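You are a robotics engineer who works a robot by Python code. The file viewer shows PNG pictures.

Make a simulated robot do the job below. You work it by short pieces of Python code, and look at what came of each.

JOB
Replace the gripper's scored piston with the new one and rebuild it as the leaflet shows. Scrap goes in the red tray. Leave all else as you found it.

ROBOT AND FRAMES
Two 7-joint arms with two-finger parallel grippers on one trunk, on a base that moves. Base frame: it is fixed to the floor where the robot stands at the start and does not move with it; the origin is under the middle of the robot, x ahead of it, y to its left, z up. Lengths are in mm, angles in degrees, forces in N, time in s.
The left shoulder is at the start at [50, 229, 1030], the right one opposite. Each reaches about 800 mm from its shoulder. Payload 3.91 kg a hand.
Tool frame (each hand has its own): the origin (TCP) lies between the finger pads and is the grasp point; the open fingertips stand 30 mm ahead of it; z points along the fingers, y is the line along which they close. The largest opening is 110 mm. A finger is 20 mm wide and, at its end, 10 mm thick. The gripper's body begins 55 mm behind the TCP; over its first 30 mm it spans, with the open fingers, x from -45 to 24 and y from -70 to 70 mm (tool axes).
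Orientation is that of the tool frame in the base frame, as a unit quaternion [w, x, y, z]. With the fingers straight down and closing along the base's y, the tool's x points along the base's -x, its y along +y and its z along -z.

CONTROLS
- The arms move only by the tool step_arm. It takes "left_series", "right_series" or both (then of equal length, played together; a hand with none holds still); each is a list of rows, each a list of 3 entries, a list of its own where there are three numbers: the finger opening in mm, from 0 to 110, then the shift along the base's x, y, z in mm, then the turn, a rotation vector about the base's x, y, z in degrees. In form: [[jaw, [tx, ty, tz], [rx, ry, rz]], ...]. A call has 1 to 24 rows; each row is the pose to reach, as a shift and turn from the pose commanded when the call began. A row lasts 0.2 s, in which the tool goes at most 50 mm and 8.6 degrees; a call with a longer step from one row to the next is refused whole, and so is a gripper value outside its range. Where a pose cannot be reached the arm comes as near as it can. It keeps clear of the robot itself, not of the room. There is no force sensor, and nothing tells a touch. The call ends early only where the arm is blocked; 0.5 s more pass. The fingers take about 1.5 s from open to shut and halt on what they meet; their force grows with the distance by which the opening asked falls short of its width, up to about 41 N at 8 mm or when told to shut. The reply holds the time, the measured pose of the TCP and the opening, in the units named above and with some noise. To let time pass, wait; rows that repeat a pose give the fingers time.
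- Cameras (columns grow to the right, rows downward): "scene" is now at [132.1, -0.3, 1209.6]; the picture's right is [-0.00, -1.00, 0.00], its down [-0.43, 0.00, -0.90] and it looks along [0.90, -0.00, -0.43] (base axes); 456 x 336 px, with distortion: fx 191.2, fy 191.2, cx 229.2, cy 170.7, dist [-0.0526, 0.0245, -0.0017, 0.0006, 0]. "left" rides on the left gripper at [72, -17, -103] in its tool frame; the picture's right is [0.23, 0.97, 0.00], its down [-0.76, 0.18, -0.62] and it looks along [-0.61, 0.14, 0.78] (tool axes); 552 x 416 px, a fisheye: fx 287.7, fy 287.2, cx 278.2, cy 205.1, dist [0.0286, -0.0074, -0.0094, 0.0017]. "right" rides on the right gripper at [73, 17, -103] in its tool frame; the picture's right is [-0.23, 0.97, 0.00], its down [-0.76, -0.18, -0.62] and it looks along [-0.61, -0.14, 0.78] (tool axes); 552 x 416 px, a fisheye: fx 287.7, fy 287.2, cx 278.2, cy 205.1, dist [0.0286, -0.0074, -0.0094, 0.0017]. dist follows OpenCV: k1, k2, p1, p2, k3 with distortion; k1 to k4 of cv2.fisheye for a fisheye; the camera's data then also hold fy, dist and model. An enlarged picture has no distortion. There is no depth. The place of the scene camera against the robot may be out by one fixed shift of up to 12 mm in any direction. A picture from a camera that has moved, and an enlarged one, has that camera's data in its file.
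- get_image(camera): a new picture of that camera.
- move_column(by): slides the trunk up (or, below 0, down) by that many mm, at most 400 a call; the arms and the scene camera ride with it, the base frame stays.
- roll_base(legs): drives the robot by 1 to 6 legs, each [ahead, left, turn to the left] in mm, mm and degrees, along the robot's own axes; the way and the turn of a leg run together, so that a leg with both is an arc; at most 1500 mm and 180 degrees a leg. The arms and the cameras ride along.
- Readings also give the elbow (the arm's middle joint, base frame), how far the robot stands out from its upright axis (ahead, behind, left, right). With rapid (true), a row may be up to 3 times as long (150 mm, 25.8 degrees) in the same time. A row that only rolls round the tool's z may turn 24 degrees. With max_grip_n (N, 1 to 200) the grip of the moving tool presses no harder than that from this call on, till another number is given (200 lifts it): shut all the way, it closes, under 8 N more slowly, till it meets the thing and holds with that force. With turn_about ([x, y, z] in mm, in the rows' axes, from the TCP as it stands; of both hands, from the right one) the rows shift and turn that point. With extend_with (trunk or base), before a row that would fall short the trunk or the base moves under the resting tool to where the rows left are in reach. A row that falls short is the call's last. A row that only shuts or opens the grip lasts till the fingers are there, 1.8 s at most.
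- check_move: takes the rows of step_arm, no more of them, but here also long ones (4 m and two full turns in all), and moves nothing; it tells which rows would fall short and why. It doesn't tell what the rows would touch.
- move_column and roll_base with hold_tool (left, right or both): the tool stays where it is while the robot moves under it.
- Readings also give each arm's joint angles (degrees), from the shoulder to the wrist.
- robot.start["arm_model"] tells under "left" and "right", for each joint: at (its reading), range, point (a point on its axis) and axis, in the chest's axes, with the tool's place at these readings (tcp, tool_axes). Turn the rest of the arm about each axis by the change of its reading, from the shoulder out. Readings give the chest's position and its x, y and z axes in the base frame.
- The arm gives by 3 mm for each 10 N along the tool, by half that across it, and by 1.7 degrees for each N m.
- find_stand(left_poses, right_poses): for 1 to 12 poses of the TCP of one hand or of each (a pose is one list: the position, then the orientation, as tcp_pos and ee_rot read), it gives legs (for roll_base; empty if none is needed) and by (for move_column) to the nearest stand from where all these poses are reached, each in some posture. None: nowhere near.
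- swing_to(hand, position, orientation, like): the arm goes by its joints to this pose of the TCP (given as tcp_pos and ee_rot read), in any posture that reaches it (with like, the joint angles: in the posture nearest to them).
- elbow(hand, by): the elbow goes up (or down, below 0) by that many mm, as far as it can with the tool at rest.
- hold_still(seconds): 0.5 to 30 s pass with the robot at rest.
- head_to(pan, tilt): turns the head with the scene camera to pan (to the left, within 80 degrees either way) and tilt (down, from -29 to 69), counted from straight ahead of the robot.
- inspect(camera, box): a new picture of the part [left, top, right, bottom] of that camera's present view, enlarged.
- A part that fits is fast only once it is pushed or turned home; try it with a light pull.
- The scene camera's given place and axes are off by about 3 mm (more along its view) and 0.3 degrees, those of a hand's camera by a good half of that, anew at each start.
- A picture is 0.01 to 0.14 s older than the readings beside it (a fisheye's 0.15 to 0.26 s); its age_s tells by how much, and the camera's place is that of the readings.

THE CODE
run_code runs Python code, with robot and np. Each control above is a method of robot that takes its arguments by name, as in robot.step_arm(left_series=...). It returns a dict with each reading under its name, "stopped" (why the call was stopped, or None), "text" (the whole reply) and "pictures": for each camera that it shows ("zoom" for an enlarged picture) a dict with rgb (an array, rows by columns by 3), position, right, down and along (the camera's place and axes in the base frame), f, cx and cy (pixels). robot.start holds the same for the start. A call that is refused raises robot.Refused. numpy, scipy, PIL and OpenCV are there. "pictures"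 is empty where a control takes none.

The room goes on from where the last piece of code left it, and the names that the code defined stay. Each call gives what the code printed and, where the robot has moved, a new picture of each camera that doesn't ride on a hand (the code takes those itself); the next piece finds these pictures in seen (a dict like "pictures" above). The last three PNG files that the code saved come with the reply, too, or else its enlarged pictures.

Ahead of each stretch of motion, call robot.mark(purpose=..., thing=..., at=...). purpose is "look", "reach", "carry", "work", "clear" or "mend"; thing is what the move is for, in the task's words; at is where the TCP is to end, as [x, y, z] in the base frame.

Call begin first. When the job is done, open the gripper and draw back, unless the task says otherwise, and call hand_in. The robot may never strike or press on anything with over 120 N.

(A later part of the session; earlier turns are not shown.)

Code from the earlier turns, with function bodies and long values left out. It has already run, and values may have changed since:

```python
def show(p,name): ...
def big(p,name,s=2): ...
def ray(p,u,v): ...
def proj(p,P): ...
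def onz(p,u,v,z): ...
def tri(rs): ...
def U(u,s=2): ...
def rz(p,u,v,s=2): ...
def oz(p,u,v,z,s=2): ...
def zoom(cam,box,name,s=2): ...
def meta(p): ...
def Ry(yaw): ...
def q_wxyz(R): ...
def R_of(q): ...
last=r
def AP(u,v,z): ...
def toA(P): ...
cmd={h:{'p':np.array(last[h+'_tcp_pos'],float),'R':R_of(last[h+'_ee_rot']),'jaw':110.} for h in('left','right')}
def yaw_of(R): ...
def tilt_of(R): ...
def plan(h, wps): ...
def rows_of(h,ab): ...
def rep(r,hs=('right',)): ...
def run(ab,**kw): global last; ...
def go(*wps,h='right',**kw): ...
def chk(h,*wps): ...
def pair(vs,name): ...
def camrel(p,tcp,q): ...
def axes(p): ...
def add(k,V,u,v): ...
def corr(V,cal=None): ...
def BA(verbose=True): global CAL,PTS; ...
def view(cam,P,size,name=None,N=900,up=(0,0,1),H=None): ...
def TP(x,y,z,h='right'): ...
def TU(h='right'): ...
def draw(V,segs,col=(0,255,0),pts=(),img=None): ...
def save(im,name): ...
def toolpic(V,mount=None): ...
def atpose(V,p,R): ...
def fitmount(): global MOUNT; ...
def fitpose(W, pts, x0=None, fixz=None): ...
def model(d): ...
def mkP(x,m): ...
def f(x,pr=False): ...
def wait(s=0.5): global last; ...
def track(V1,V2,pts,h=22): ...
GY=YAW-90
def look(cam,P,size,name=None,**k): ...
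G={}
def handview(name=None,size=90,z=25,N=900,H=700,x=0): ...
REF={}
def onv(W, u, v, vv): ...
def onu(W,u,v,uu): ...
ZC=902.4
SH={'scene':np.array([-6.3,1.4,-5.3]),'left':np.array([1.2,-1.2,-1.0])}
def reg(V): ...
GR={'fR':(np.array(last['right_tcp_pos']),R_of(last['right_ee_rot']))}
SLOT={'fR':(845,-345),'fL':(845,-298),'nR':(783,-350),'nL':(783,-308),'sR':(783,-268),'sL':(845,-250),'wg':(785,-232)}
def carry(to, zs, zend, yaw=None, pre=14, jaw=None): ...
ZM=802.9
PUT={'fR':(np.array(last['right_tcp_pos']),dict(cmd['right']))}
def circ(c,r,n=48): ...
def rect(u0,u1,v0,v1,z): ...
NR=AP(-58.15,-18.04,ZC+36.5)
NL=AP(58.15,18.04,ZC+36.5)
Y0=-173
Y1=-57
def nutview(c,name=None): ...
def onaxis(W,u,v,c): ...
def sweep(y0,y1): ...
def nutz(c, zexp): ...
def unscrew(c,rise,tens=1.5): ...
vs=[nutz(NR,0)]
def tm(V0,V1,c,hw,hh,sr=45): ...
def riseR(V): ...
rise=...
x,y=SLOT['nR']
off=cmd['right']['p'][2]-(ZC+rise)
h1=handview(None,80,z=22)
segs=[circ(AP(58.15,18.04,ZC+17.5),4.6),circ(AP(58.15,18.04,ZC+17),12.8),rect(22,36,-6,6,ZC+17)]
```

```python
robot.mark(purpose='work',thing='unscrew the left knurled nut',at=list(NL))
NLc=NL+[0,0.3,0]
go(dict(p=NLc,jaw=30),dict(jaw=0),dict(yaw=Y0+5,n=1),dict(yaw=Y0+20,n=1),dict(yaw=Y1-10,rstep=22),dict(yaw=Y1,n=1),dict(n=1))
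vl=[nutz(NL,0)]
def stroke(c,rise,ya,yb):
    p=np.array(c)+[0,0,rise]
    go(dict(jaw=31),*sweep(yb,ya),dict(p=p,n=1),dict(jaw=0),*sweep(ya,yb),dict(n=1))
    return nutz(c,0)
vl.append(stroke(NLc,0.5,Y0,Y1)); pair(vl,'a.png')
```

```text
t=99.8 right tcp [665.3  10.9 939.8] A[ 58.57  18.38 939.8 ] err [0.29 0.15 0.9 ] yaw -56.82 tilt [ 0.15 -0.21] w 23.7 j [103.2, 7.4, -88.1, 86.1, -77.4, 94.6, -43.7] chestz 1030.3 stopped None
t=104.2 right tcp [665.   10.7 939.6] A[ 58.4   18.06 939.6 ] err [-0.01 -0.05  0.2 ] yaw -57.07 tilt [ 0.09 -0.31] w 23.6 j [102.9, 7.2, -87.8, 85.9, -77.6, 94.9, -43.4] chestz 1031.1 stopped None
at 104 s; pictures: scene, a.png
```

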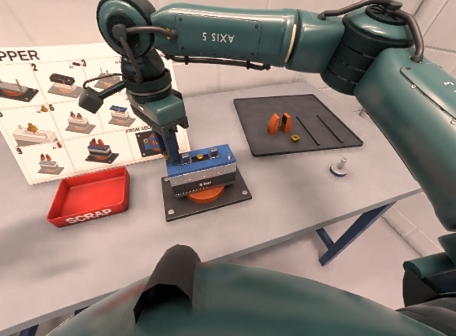

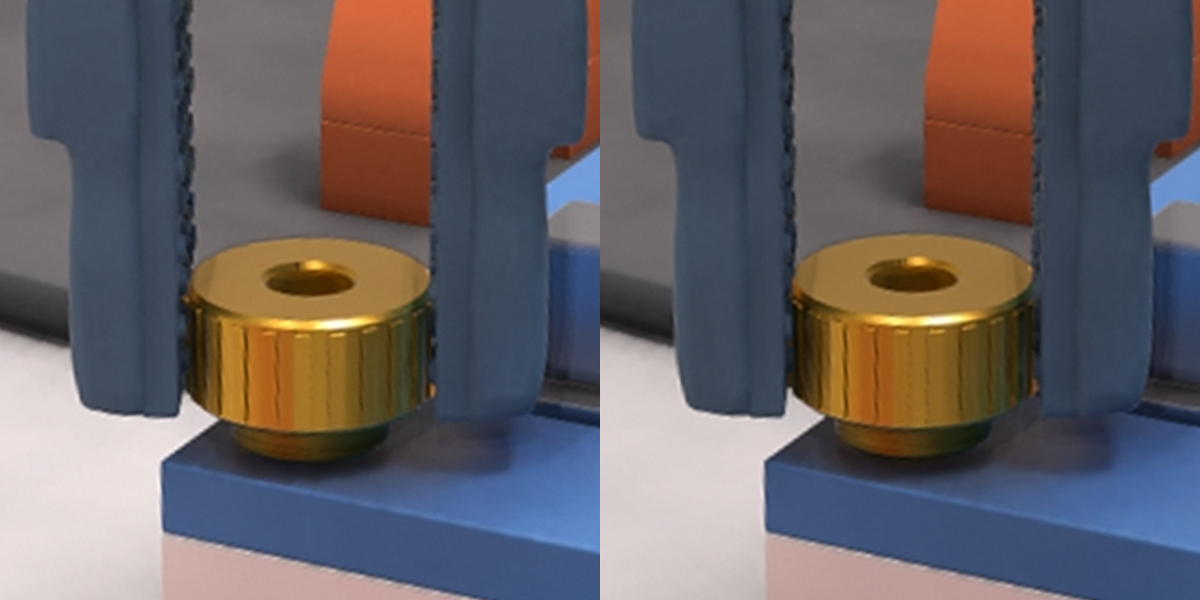

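```python
def riseL(V):
    n,q=tm(vl[0],V,(310,290),85,42,sr=150); p,q2=tm(vl[0],V,(175,530),40,35); return -(n[1]-p[1])/9.4+0.38,q,q2
rise=riseL(vl[-1])[0]; print(rise)
for i in range(11):
    V=stroke(NLc,rise,Y0,Y1) if rise<4.3 else unscrew(NLc,rise-0.3,tens=2.4)
    vl.append(V); r2,q,q2=riseL(V); print('rise',r2,q,q2)
    d=r2-rise; rise=r2
    if d>0.7 or d<0.25: break
pair(vl[-2:],'a.png'); print(len(vl))
```

```text
0.7265937
t=108.7 right tcp [664.9  10.1 939.8] A[ 57.82  17.9  939.8 ] err [-0.11 -0.65  0.17] yaw -56.62 tilt [ 0.1  -0.05] w 23.6 j [103.2, 7.4, -87.8, 85.9, -77.3, 94.7, -44.0] chestz 1029.4 stopped None
rise 1.2038643 0.9749008417129517 0.9977805614471436
t=112.9 right tcp [664.8  10.2 940.2] A[ 57.93  17.81 940.2 ] err [-0.21 -0.55  0.1 ] yaw -56.97 tilt [-0.1   0.05] w 23.4 j [102.3, 7.3, -86.8, 85.9, -78.1, 95.5, -43.5] chestz 1030.2 stopped None
rise 1.5689648 0.987422525882721 0.9960395693778992
t=117.1 right tcp [665.   10.5 942.2] A[ 58.2   18.04 942.2 ] err [-0.01 -0.25  1.73] yaw -56.97 tilt [ 0.2  -0.11] w 23.4 j [103.0, 7.4, -87.5, 85.9, -77.5, 95.2, -43.7] chestz 1029.8 stopped None
rise 1.9861288 0.9907990097999573 0.9978613257408142
t=121.4 right tcp [664.8  10.7 941.8] A[ 58.42  17.86 941.8 ] err [-0.21 -0.05  0.91] yaw -56.97 tilt [ 0.26 -0.01] w 23.4 j [102.8, 7.4, -87.4, 86.0, -77.8, 95.2, -43.5] chestz 1030.6 stopped None
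rise 2.3941927 0.9814640283584595 0.9964916110038757
t=125.7 right tcp [664.7  10.8 942.6] A[ 58.53  17.77 942.6 ] err [-0.31  0.05  1.31] yaw -56.87 tilt [ 0.15 -0.21] w 23.8 j [102.5, 7.2, -86.5, 85.8, -78.1, 96.0, -43.6] chestz 1028.8 stopped None
rise 2.8045955 0.976295530796051 0.9980556964874268
t=129.9 right tcp [665.9  10.  942.7] A[ 57.61  18.88 942.7 ] err [ 0.89 -0.75  1.  ] yaw -56.97 tilt [0.21 0.15] w 23.9 j [102.2, 7.5, -86.4, 86.1, -78.4, 95.8, -43.5] chestz 1029.9 stopped None
rise 3.2117262 0.9778900742530823 0.9984044432640076
t=134.3 right tcp [664.3   9.7 944.9] A[ 57.48  17.26 944.9 ] err [-0.71 -1.05  2.79] yaw -56.97 tilt [ 0.26 -0.01] w 23.9 j [102.8, 7.4, -86.9, 86.0, -77.9, 95.5, -43.6] chestz 1029.4 stopped None
rise 3.6203175 0.9796676635742188 0.9986851811408997
t=138.4 right tcp [664.2   9.9 945.1] A[ 57.69  17.18 945.1 ] err [-0.81 -0.85  2.58] yaw -56.97 tilt [0.16 0.05] w 23.8 j [102.1, 7.3, -86.0, 85.9, -78.5, 96.3, -43.4] chestz 1029.7 stopped None
rise 4.02812 0.9716477394104004 0.99836665391922
t=142.7 right tcp [664.3   9.8 945. ] A[ 57.58  17.27 945.  ] err [-0.71 -0.95  2.07] yaw -56.97 tilt [0.16 0.05] w 23.5 j [102.3, 7.3, -86.0, 85.7, -78.3, 96.4, -43.5] chestz 1028.4 stopped None
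rise 4.4344554 0.9719747304916382 0.9979173541069031
t=147.2 right tcp [664.6   9.5 945.2] A[ 57.25  17.53 945.2 ] err [-0.41 -1.25 -0.23] yaw -56.97 tilt [ 0.05 -0.16] w 23.1 j [102.5, 7.2, -86.3, 85.6, -78.1, 96.3, -43.6] chestz 1029.2 stopped None
rise 4.882158 0.97100430727005 0.9974645972251892
t=152.3 right tcp [665.8  11.6 945.7] A[ 59.21  18.95 945.7 ] err [ 0.79  0.85 -0.18] yaw -57.07 tilt [ 0.1  -0.05] w 23.1 j [102.8, 7.2, -86.2, 85.7, -78.0, 96.3, -43.4] chestz 1028.9 stopped None
rise 7.6413026 0.9670348167419434 0.9980918169021606
13
at 152 s; pictures: scene, a.png
```

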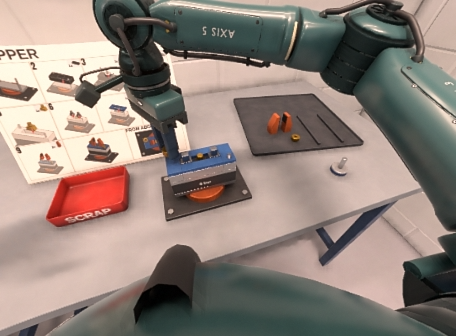

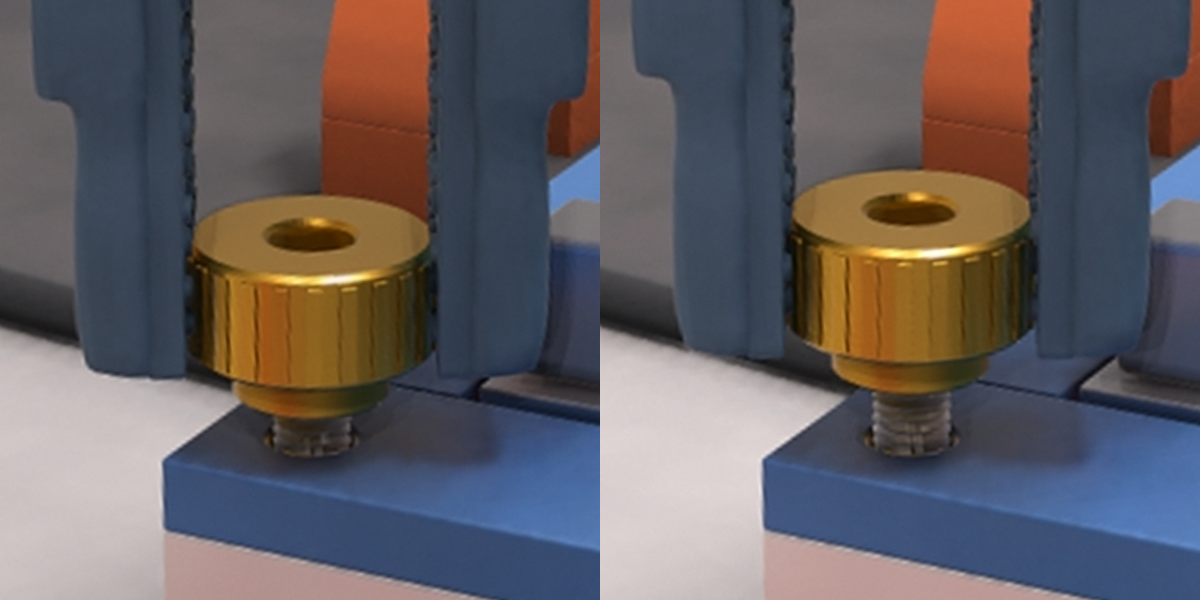

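```python
def reg(V):
    if V['cam']=='right': return atpose(V,V['cmd']['p'],V['cmd']['R'])
    W=dict(V); W['position']=np.array(V['position'])+SH[V['cam']]; return W
REF['nL']=handview(None,80,z=22); GR['nL']=(np.array(last['right_tcp_pos']),R_of(last['right_ee_rot']),dict(cmd['right']),rise)
x,y=SLOT['nL']; off=cmd['right']['p'][2]-(ZC+rise); print(off)
robot.mark(purpose='carry',thing='left knurled nut to the mat',at=[x,y,ZM+off])
go(dict(d=[0,0,10],step=5),dict(d=[0,0,14]),dict(p=[700,-45,975],yaw=-63),dict(p=[745,-180,950],yaw=-75),dict(p=[x-8,y+22,895],yaw=GY),dict(p=[x,y,866]),dict(p=[x,y,ZM+off+6],step=12),dict(p=[x,y,ZM+off-0.9],step=3),dict(n=1))
h1=handview('a.png',100); Vs=look('scene',[x,y,812],70,'c.png',H=700)
Cl=look('left',AP(0,0,ZC),120,None,N=1100,H=700); save(draw(Cl,[rect(-70,70,-28.8,28.8,ZC),rect(-70,70,-28.8,28.8,ZC-7.3),circ(AP(58.15,18.04,ZC+9.5),3),circ(AP(-58.15,-18.04,ZC+9.5),3)]),'b.png')
```

```text
35.84083681106563
t=156.2 right tcp [ 782.6 -308.8  838.6] A[-271.86  100.76  838.6 ] err [-0.4  -0.8   0.76] yaw -83.51 tilt [ 0.17 -0.15] w 23.1 j [90.8, 44.5, -91.9, 79.1, -89.3, 88.8, -61.8] chestz 1031.3 stopped None
at 156 s; pictures: scene, a.png, c.png, b.png
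```

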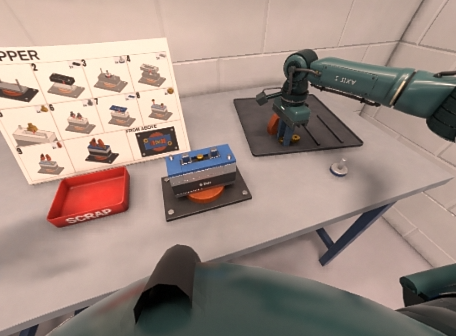

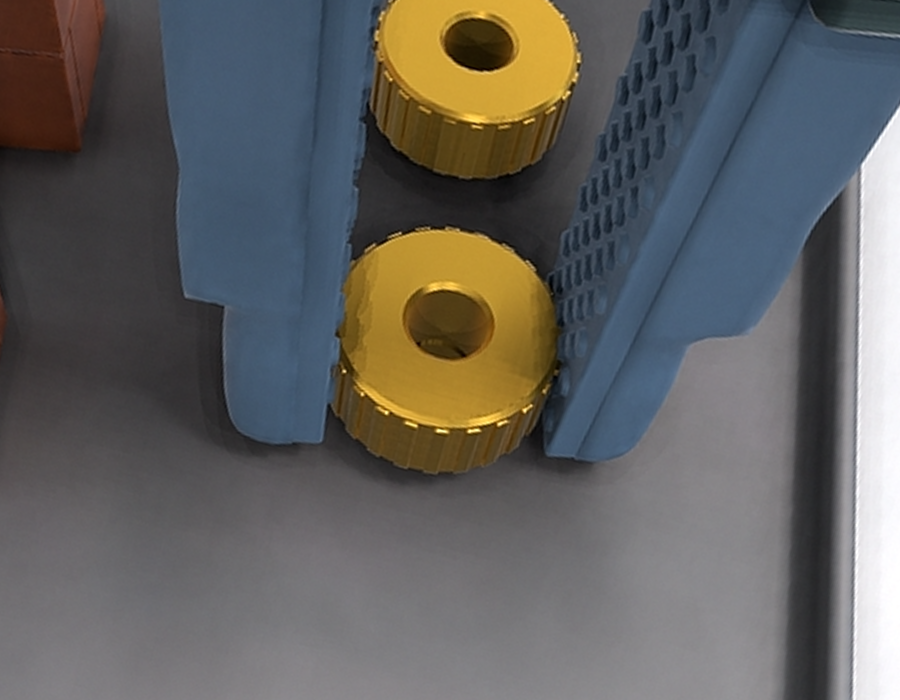

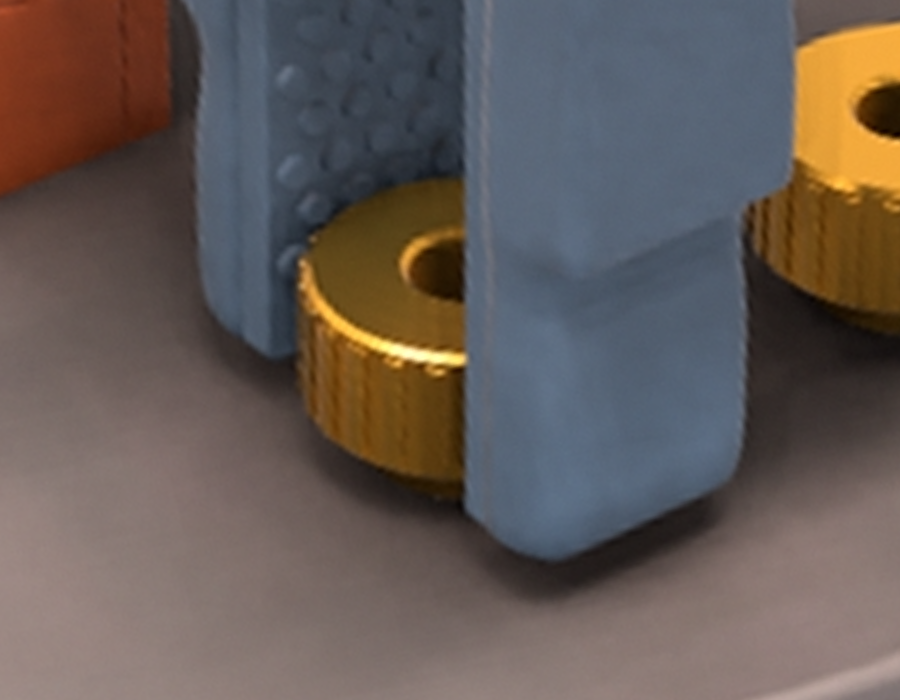

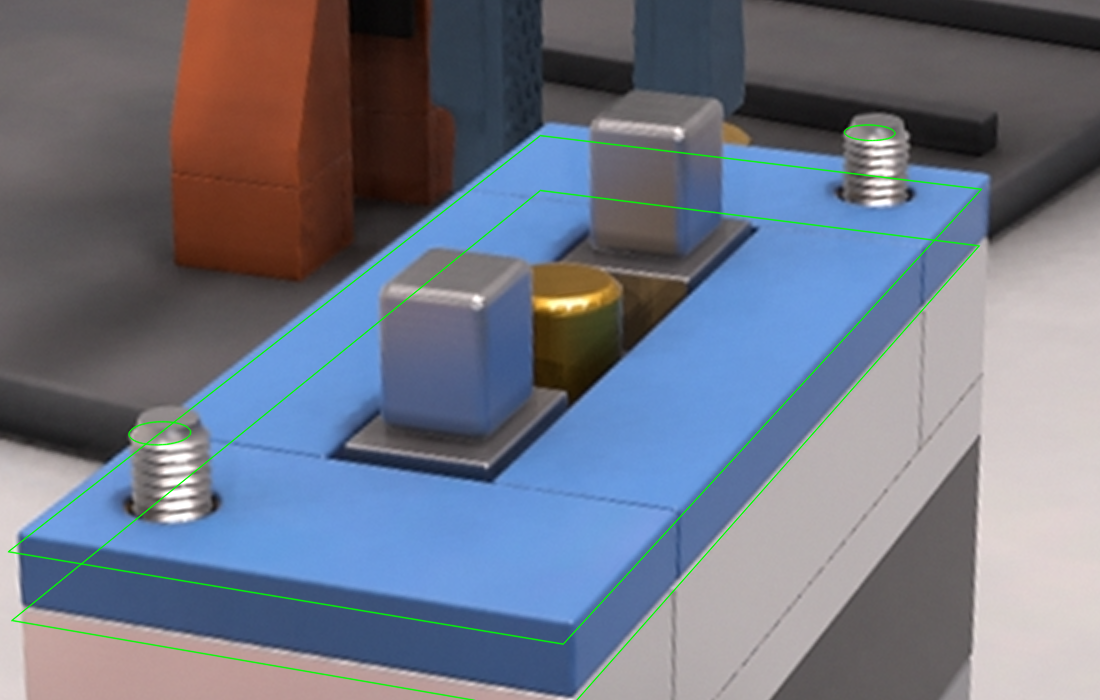

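```python
PUT['nL']=(np.array(last['right_tcp_pos']),dict(cmd['right']))
robot.mark(purpose='clear',thing='left knurled nut',at=[x,y,870])
go(dict(jaw=35,d=[0,0,0.8]),dict(n=1),dict(p=[x,y,868]))
G['cv']=AP(0,0,ZC+25)
robot.mark(purpose='reach',thing='blue cover plate',at=list(G['cv']))
go(dict(p=[x-12,y+25,915],jaw=45),dict(p=[700,-150,975],jaw=69),dict(p=G['cv']+[4,-10,48]),dict(p=G['cv']+[0,0,25]),dict(p=G['cv']+[0,0,6]),dict(p=G['cv']),dict(n=2))
h1=handview(None,130,z=25,N=1000,H=900)
save(draw(h1,[rect(-70,70,-28.8,28.8,ZC),rect(22,36,-6,6,ZC+17),rect(-36,-22,-6,6,ZC+17),circ(AP(0,0,ZC+6),6.5),circ(AP(58.15,18.04,ZC+9.5),3)]),'a.png')
Vl=look('left',AP(0,-28,ZC-2),50,'b.png',H=700)
```

```text
t=157.5 right tcp [ 781.9 -308.1  867.2] A[-271.09  100.13  867.2 ] err [-1.1 -0.1 -0.8] yaw -83.51 tilt [ 0.25 -0.07] w 35.5 j [93.5, 44.4, -90.6, 78.9, -88.1, 92.1, -61.9] chestz 1031.2 stopped None
t=160.5 right tcp [652.3 -50.7 928.1] A[ -1.28  -1.14 928.1 ] err [-1.  -1.4  0.7] yaw -83.51 tilt [ 0.25 -0.07] w 69.3 j [102.4, 19.0, -88.4, 98.6, -77.8, 93.8, -16.2] chestz 1030.1 stopped None
at 161 s; pictures: scene, a.png, b.png
```

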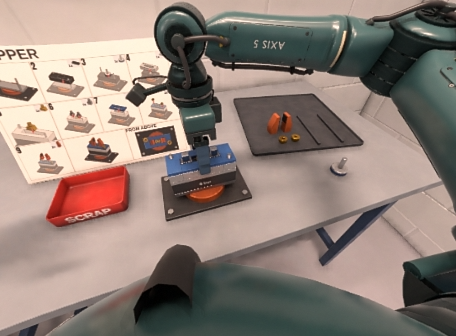

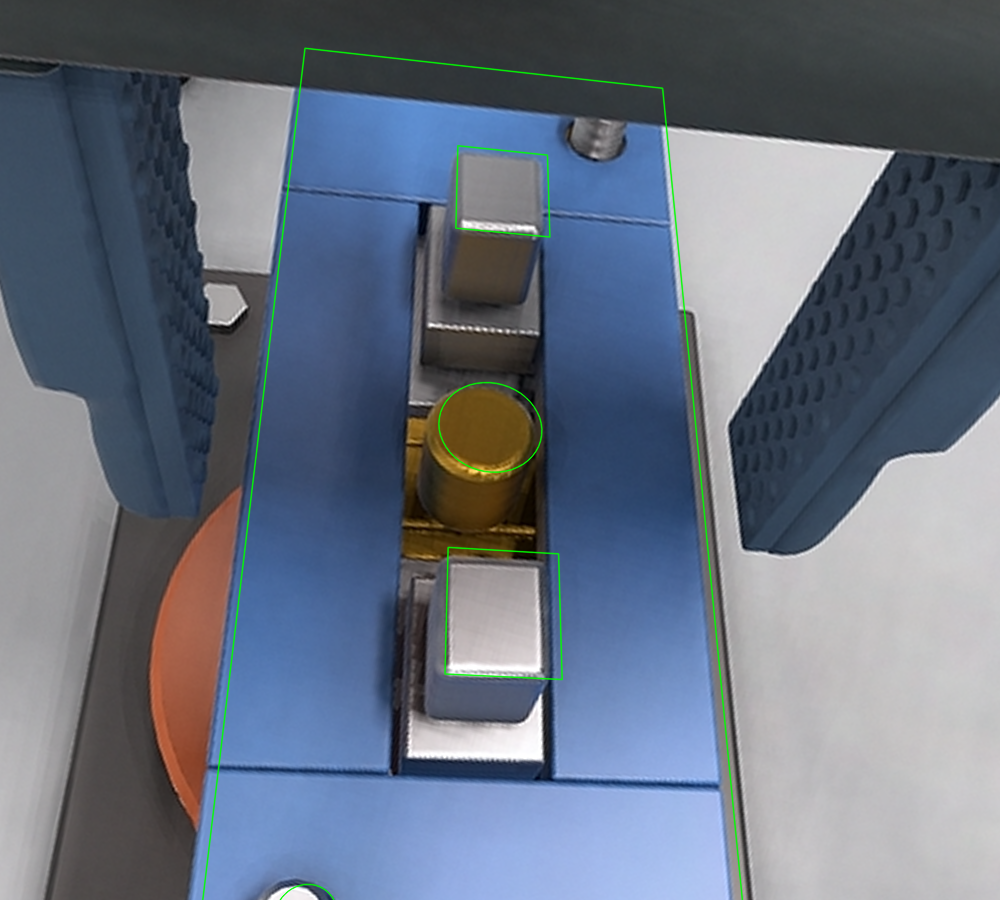

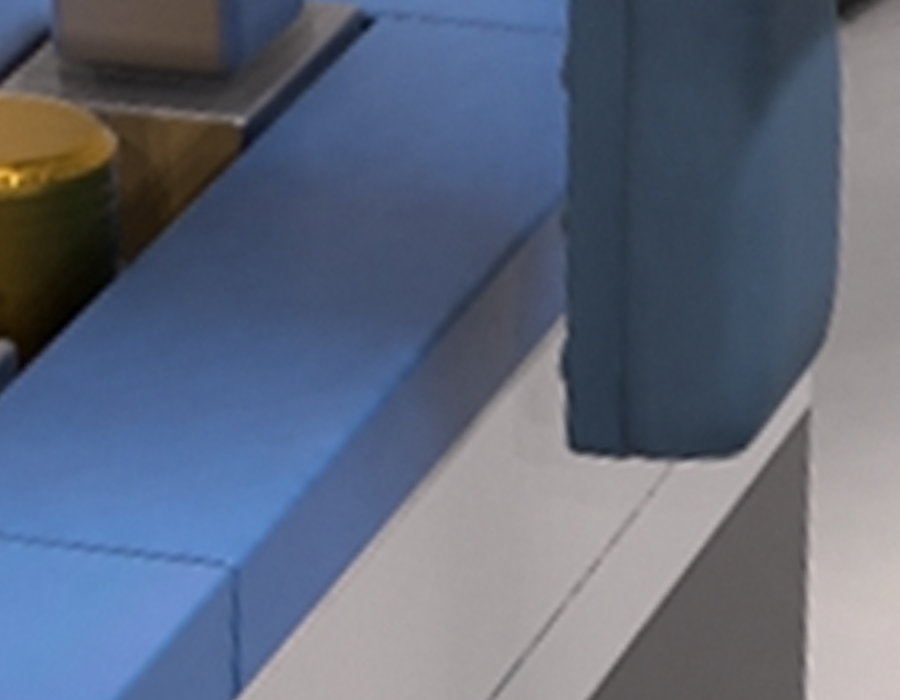

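```python
def rereg(W,pairs):
    # shift the camera across its view so that known points land on their pixels
    W=dict(W); s=np.zeros(3)
    for P,uv in pairs:
        o,d=ray(W,*uv); P=np.array(P); s+=(P-o)-d*((P-o)@d)
    W['position']=W['position']+s/len(pairs); return W
W=rereg(Vl,[(AP(41.8,-28.8,ZC),(232,567))])
print(onu(W,570,452,8.7)-[0,0,ZC],onv(W,570,452,-36.5)-[0,0,ZC])
pts=[((-41.8,28.8,0),(283,188)),((-41.8,-28.8,0),(669,222)),((41.8,28.8,0),(208,768)),((41.8,-28.8,0),(718,785)),((0,0,6.07),(484,427))]
print(fitpose(h1,[(m,np.array(u)) for m,u in pts]))
```

```text
[  8.7  -36.66  -5.65] [  8.16 -36.5   -5.88]
(array([654.24, -49.19, 901.75,   6.02]), array([-0.1 , -0.3 , -0.05,  0.33,  0.12, -0.18,  0.25,  0.06, -0.24,
        0.1 ,  0.  ]))
at 161 s; pictures: none, as the robot has not moved
```

```python
G['cv']=G['cv']+[0.9,0.1,0.2]
go(dict(p=G['cv'],jaw=64),dict(jaw=0),dict(n=1))
REF['cv']=handview('a.png',130,z=25,N=1000,H=900); GR['cv']=(np.array(last['right_tcp_pos']),R_of(last['right_ee_rot']),dict(cmd['right']))
robot.mark(purpose='work',thing='lift the cover off its studs',at=list(G['cv']+[0,0,32]))
go(dict(d=[0,0,6],step=3),dict(n=1))
Cl=look('left',AP(0,0,ZC),120,'b.png',N=1100,H=700)
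```

```text
t=161.9 right tcp [653.3 -51.7 928.5] A[ -2.39  -0.26 928.5 ] err [-0.9 -2.5  0.9] yaw -84.00 tilt [ 0.33 -0.14] w 57.4 j [102.4, 19.0, -88.5, 98.4, -77.8, 93.8, -16.1] chestz 1030.1 stopped None
t=162.9 right tcp [653.1 -50.1 933.9] A[ -0.77  -0.28 933.9 ] err [-1.1 -0.9  0.3] yaw -84.00 tilt [ 0.33 -0.14] w 57.4 j [102.9, 18.7, -88.0, 97.8, -77.2, 94.4, -16.2] chestz 1030.1 stopped None
at 163 s; pictures: scene, a.png, b.png
```

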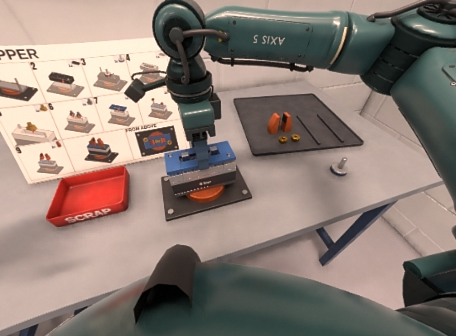

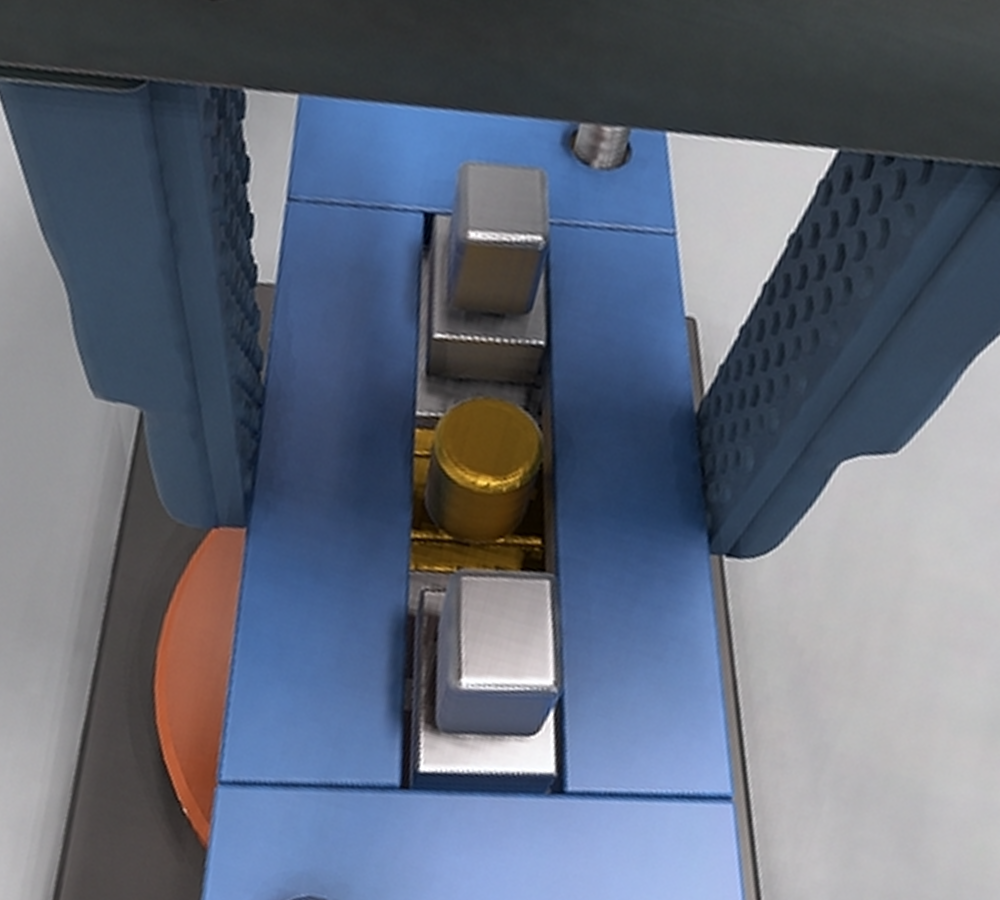

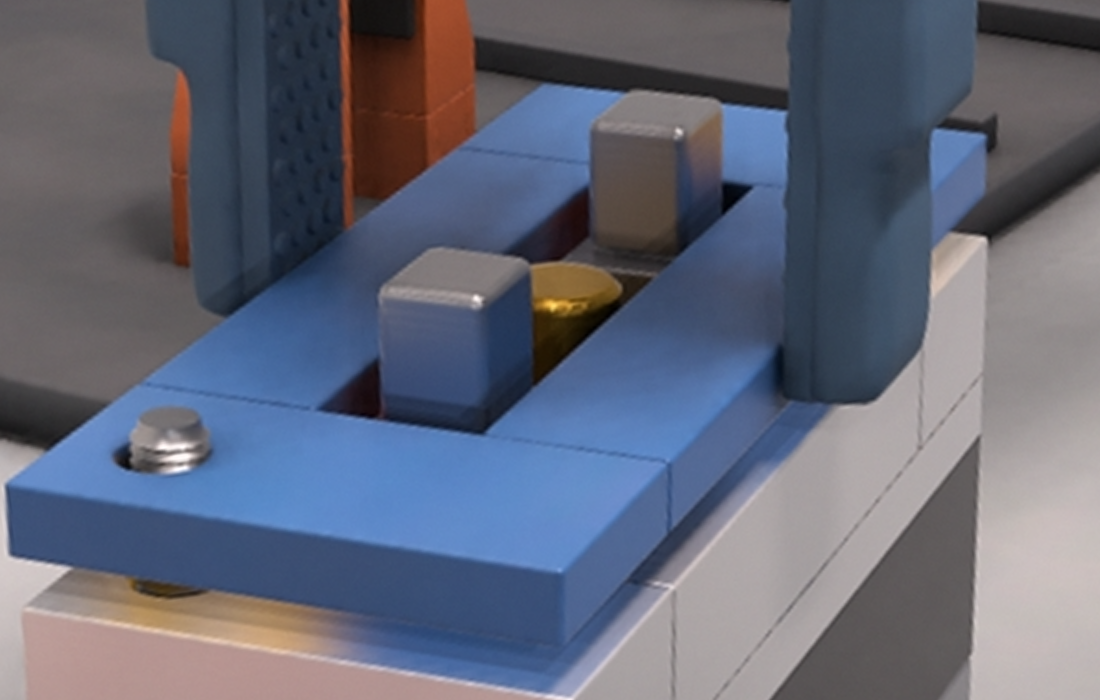

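```python
go(dict(d=[-0.5,0,10],step=5),dict(d=[0,0,22],step=11))
SLOT['cv']=(783,-458); x,y=SLOT['cv']; zt=ZM+6.8+32.5
robot.mark(purpose='carry',thing='cover plate to the ribs on the mat',at=[x,y,zt])
go(dict(p=[668,-90,978]),dict(p=[735,-290,955]),dict(p=[x-6,y+22,905]),dict(p=[x,y,875]),dict(p=[x,y,zt+6],step=14),dict(p=[x,y,zt-0.8],step=2.5),dict(n=1))
h1=handview('a.png',130,z=25,N=1000,H=900); Vs=look('scene',[x,y,812],170,'c.png',N=1000,H=700)
Cs=look('scene',AP(0,0,ZC-5),160,'b.png',N=1300,H=700)
```

```text
t=164.3 right tcp [654.3 -49.7 964.6] A[ -0.5    0.95 964.6 ] err [ 0.6 -0.5 -1. ] yaw -84.00 tilt [ 0.33 -0.14] w 57.4 j [105.6, 18.2, -85.8, 95.8, -74.4, 97.5, -16.9] chestz 1030.1 stopped None
t=168.1 right tcp [ 782.4 -458.   844.1] A[-420.18   84.57  844.1 ] err [-0.6  0.   2.7] yaw -84.00 tilt [ 0.33 -0.14] w 57.4 j [91.7, 54.6, -92.0, 66.5, -89.0, 89.6, -84.1] chestz 1030.1 stopped None
at 168 s; pictures: scene, a.png, c.png, b.png
```

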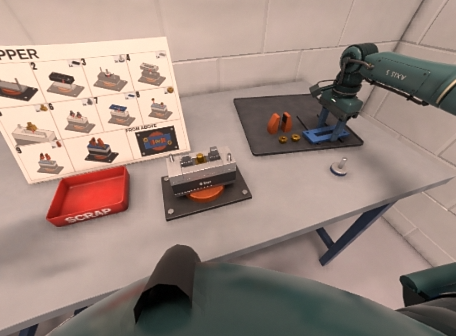

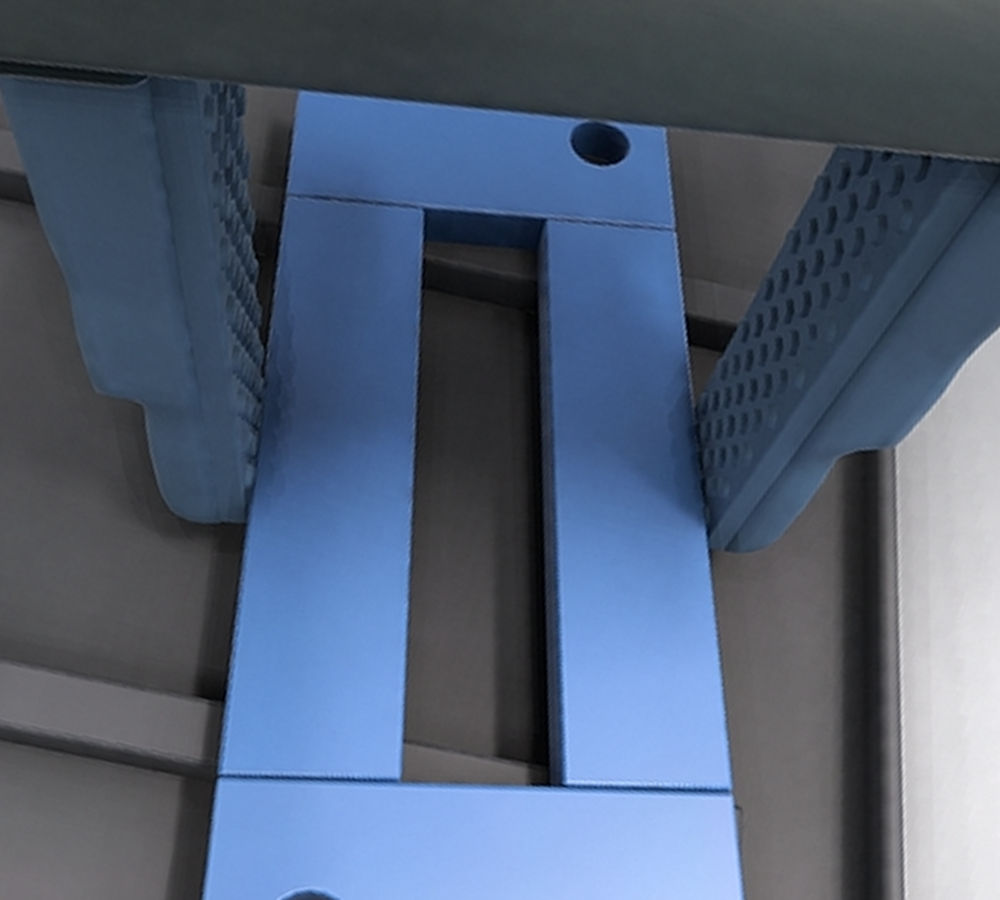

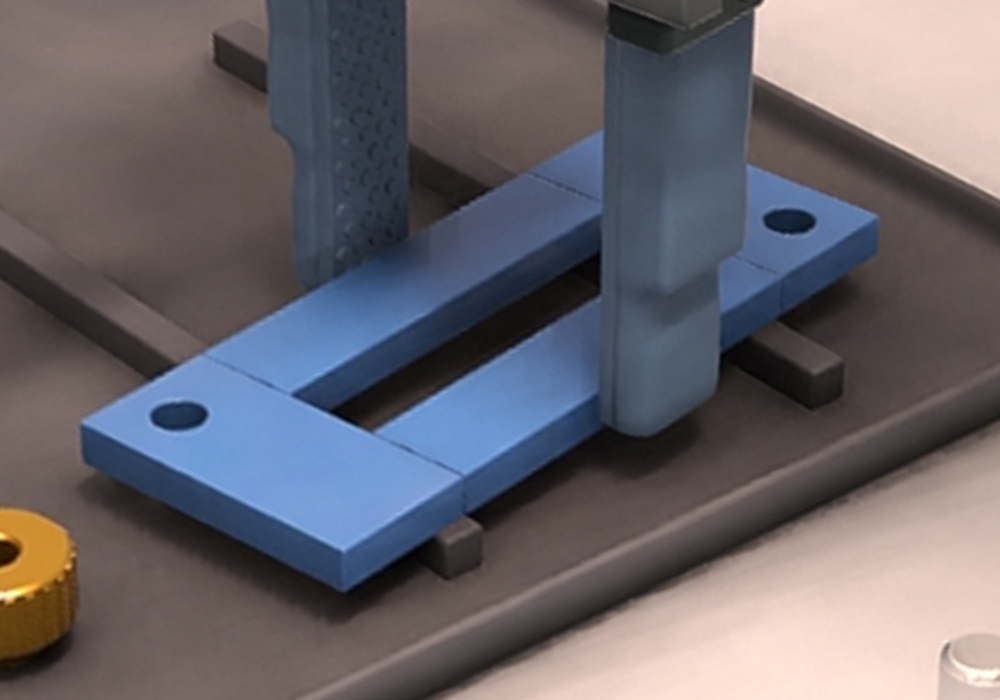

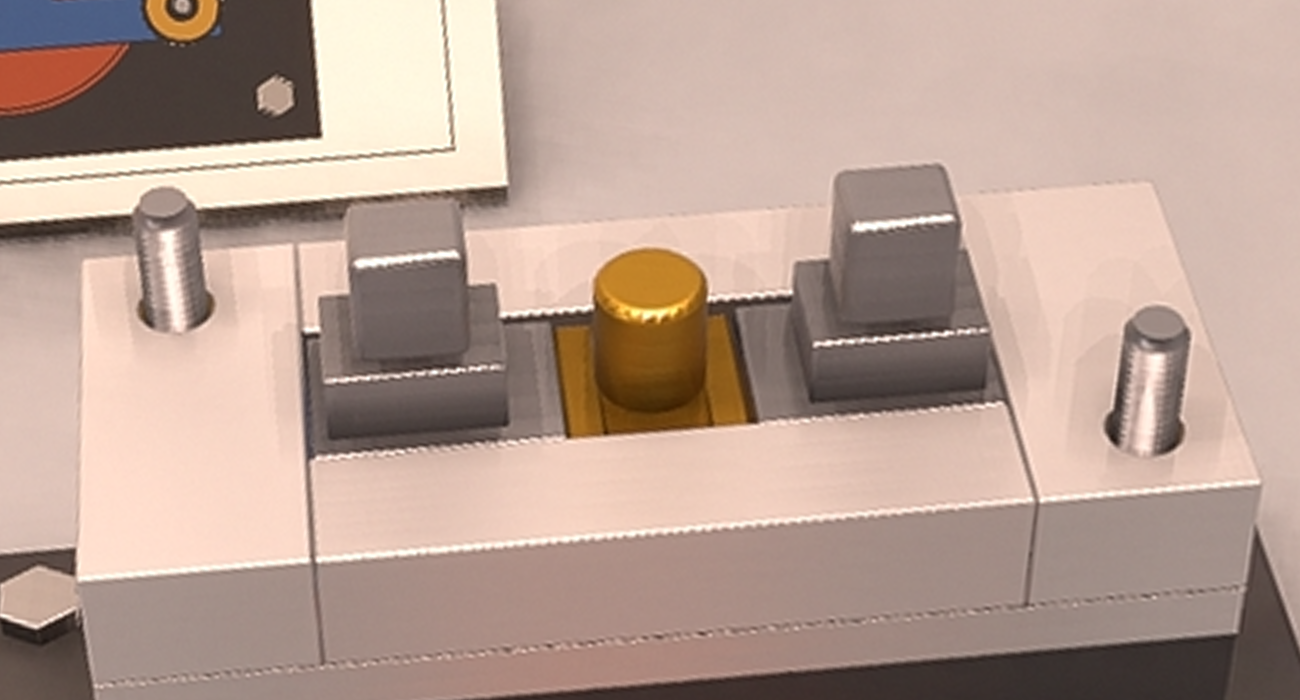

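```python
PUT['cv']=(np.array(last['right_tcp_pos']),dict(cmd['right']))
robot.mark(purpose='clear',thing='cover plate',at=[x,y,875])
go(dict(jaw=69,d=[0,0,1.0]),dict(n=1),dict(p=[x,y,872]))
G['sR']=AP(-29,0.3,ZC+33.3)
robot.mark(purpose='reach',thing='right slider',at=list(G['sR']))
go(dict(p=[x-15,y+30,918],jaw=50),dict(p=[690,-190,978],jaw=24),dict(p=G['sR']+[3,-10,42]),dict(p=G['sR']+[0,0,22]),dict(p=G['sR']+[0,0,5]),dict(p=G['sR']),dict(n=2))
h1=handview(None,90,z=25,N=900,H=900)
save(draw(h1,[rect(-70,70,-28.8,28.8,ZC-7.3),rect(22,36,-6,6,ZC+17),rect(-36,-22,-6,6,ZC+17),rect(-40,-18,-8,8,ZC+1.25),circ(AP(0,0,ZC+6),6.5)]),'a.png')
Vl=look('left',AP(-29,0,ZC+5),60,'b.png',H=700); Vs=look('scene',[x,y,812],170,'c.png',N=1000,H=700)
```

```text
t=169.2 right tcp [ 783.5 -459.6  872.7] A[-421.89   85.49  872.7 ] err [ 0.5 -1.6  0.7] yaw -84.00 tilt [ 0.33 -0.14] w 68.9 j [94.5, 54.4, -91.0, 66.2, -88.8, 93.2, -84.2] chestz 1029.9 stopped None
t=172.7 right tcp [657.7 -79.  935.9] A[-30.     1.19 935.9 ] err [ 0.99 -0.9   0.2 ] yaw -84.00 tilt [-0.09  0.08] w 24.1 j [102.0, 23.6, -87.0, 100.2, -77.6, 95.6, -18.5] chestz 1030.2 stopped None
at 173 s; pictures: scene, a.png, b.png, c.png
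```

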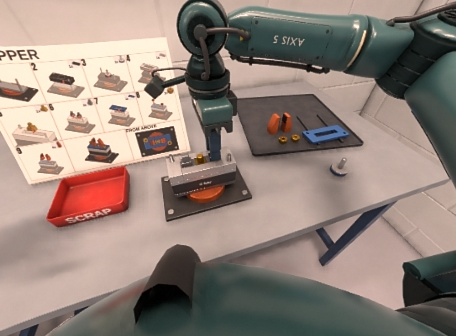

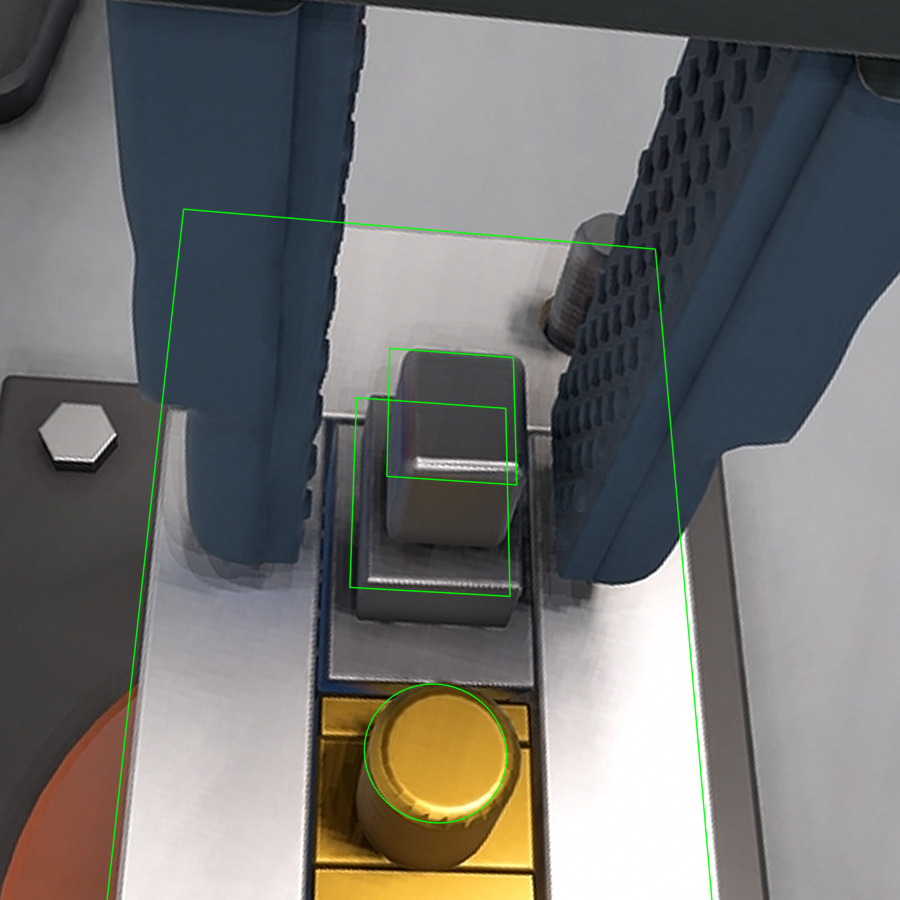

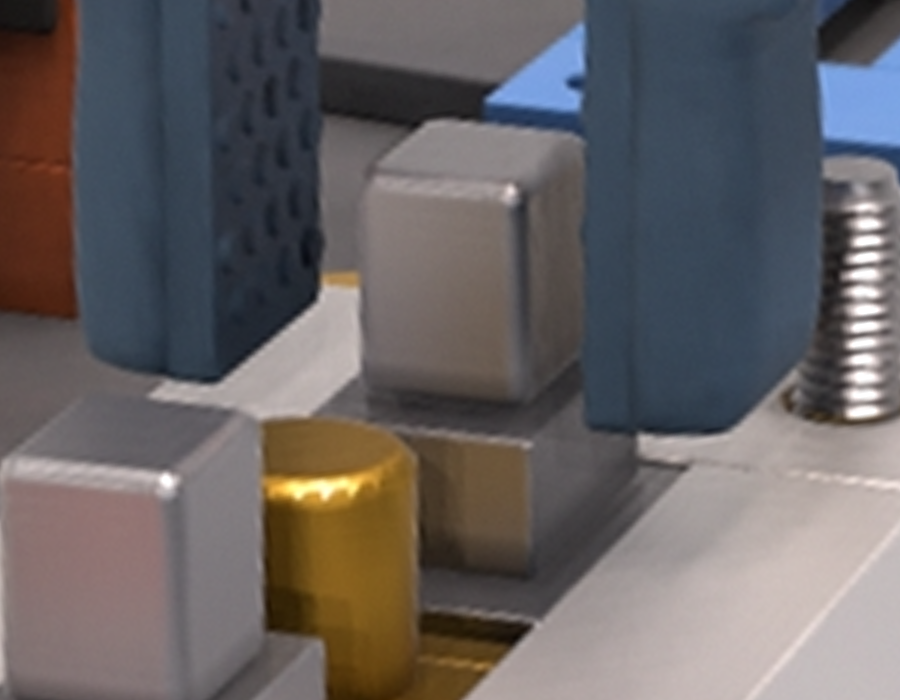

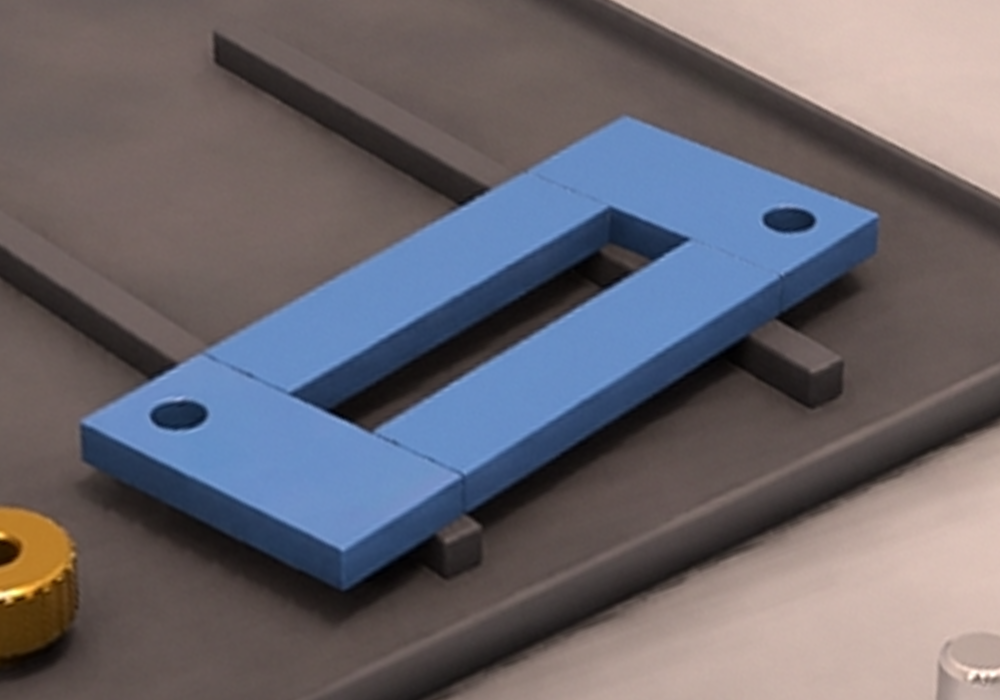

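```python
def reg(V):
    if V['cam']=='right': return atpose(V,V['tcp'],V['Rm'])
    W=dict(V); W['position']=np.array(V['position'])+SH[V['cam']]; return W
ZH=ZC-7.3
go(dict(d=[-0.8,0,0],jaw=19),dict(jaw=0),dict(n=1))
REF['sR']=handview('a.png',90,z=25,N=900,H=900); GR['sR']=(np.array(last['right_tcp_pos']),R_of(last['right_ee_rot']),dict(cmd['right']))
robot.mark(purpose='work',thing='lift the right slider out of the housing',at=list(G['sR']+[0,0,30]))
go(dict(d=[0,0,9],step=3),dict(d=[0,0,21],step=7),dict(n=1))
HOV={}
HOV['sR']=handview(None,90,z=40,N=900,H=900)
Vl=look('left',AP(-29,0,ZC+15),70,'b.png',H=800); Vs=look('scene',AP(-20,0,ZC+8),80,'c.png',N=900,H=800)
```

```text
t=174.2 right tcp [657.5 -79.1 937.1] A[-30.08   0.98 937.1 ] err [ 1.59 -1.    1.4 ] yaw -84.00 tilt [0.08 0.09] w 11.3 j [103.0, 23.9, -88.0, 100.6, -76.8, 94.8, -18.5] chestz 1030.1 stopped None
t=176.1 right tcp [656.7 -78.8 966.2] A[-29.69   0.22 966.2 ] err [ 0.79 -0.7   0.5 ] yaw -84.00 tilt [-0.09  0.08] w 11.3 j [105.6, 23.2, -85.9, 98.5, -74.1, 97.8, -19.0] chestz 1030.1 stopped None
at 176 s; pictures: scene, a.png, b.png, c.png
```

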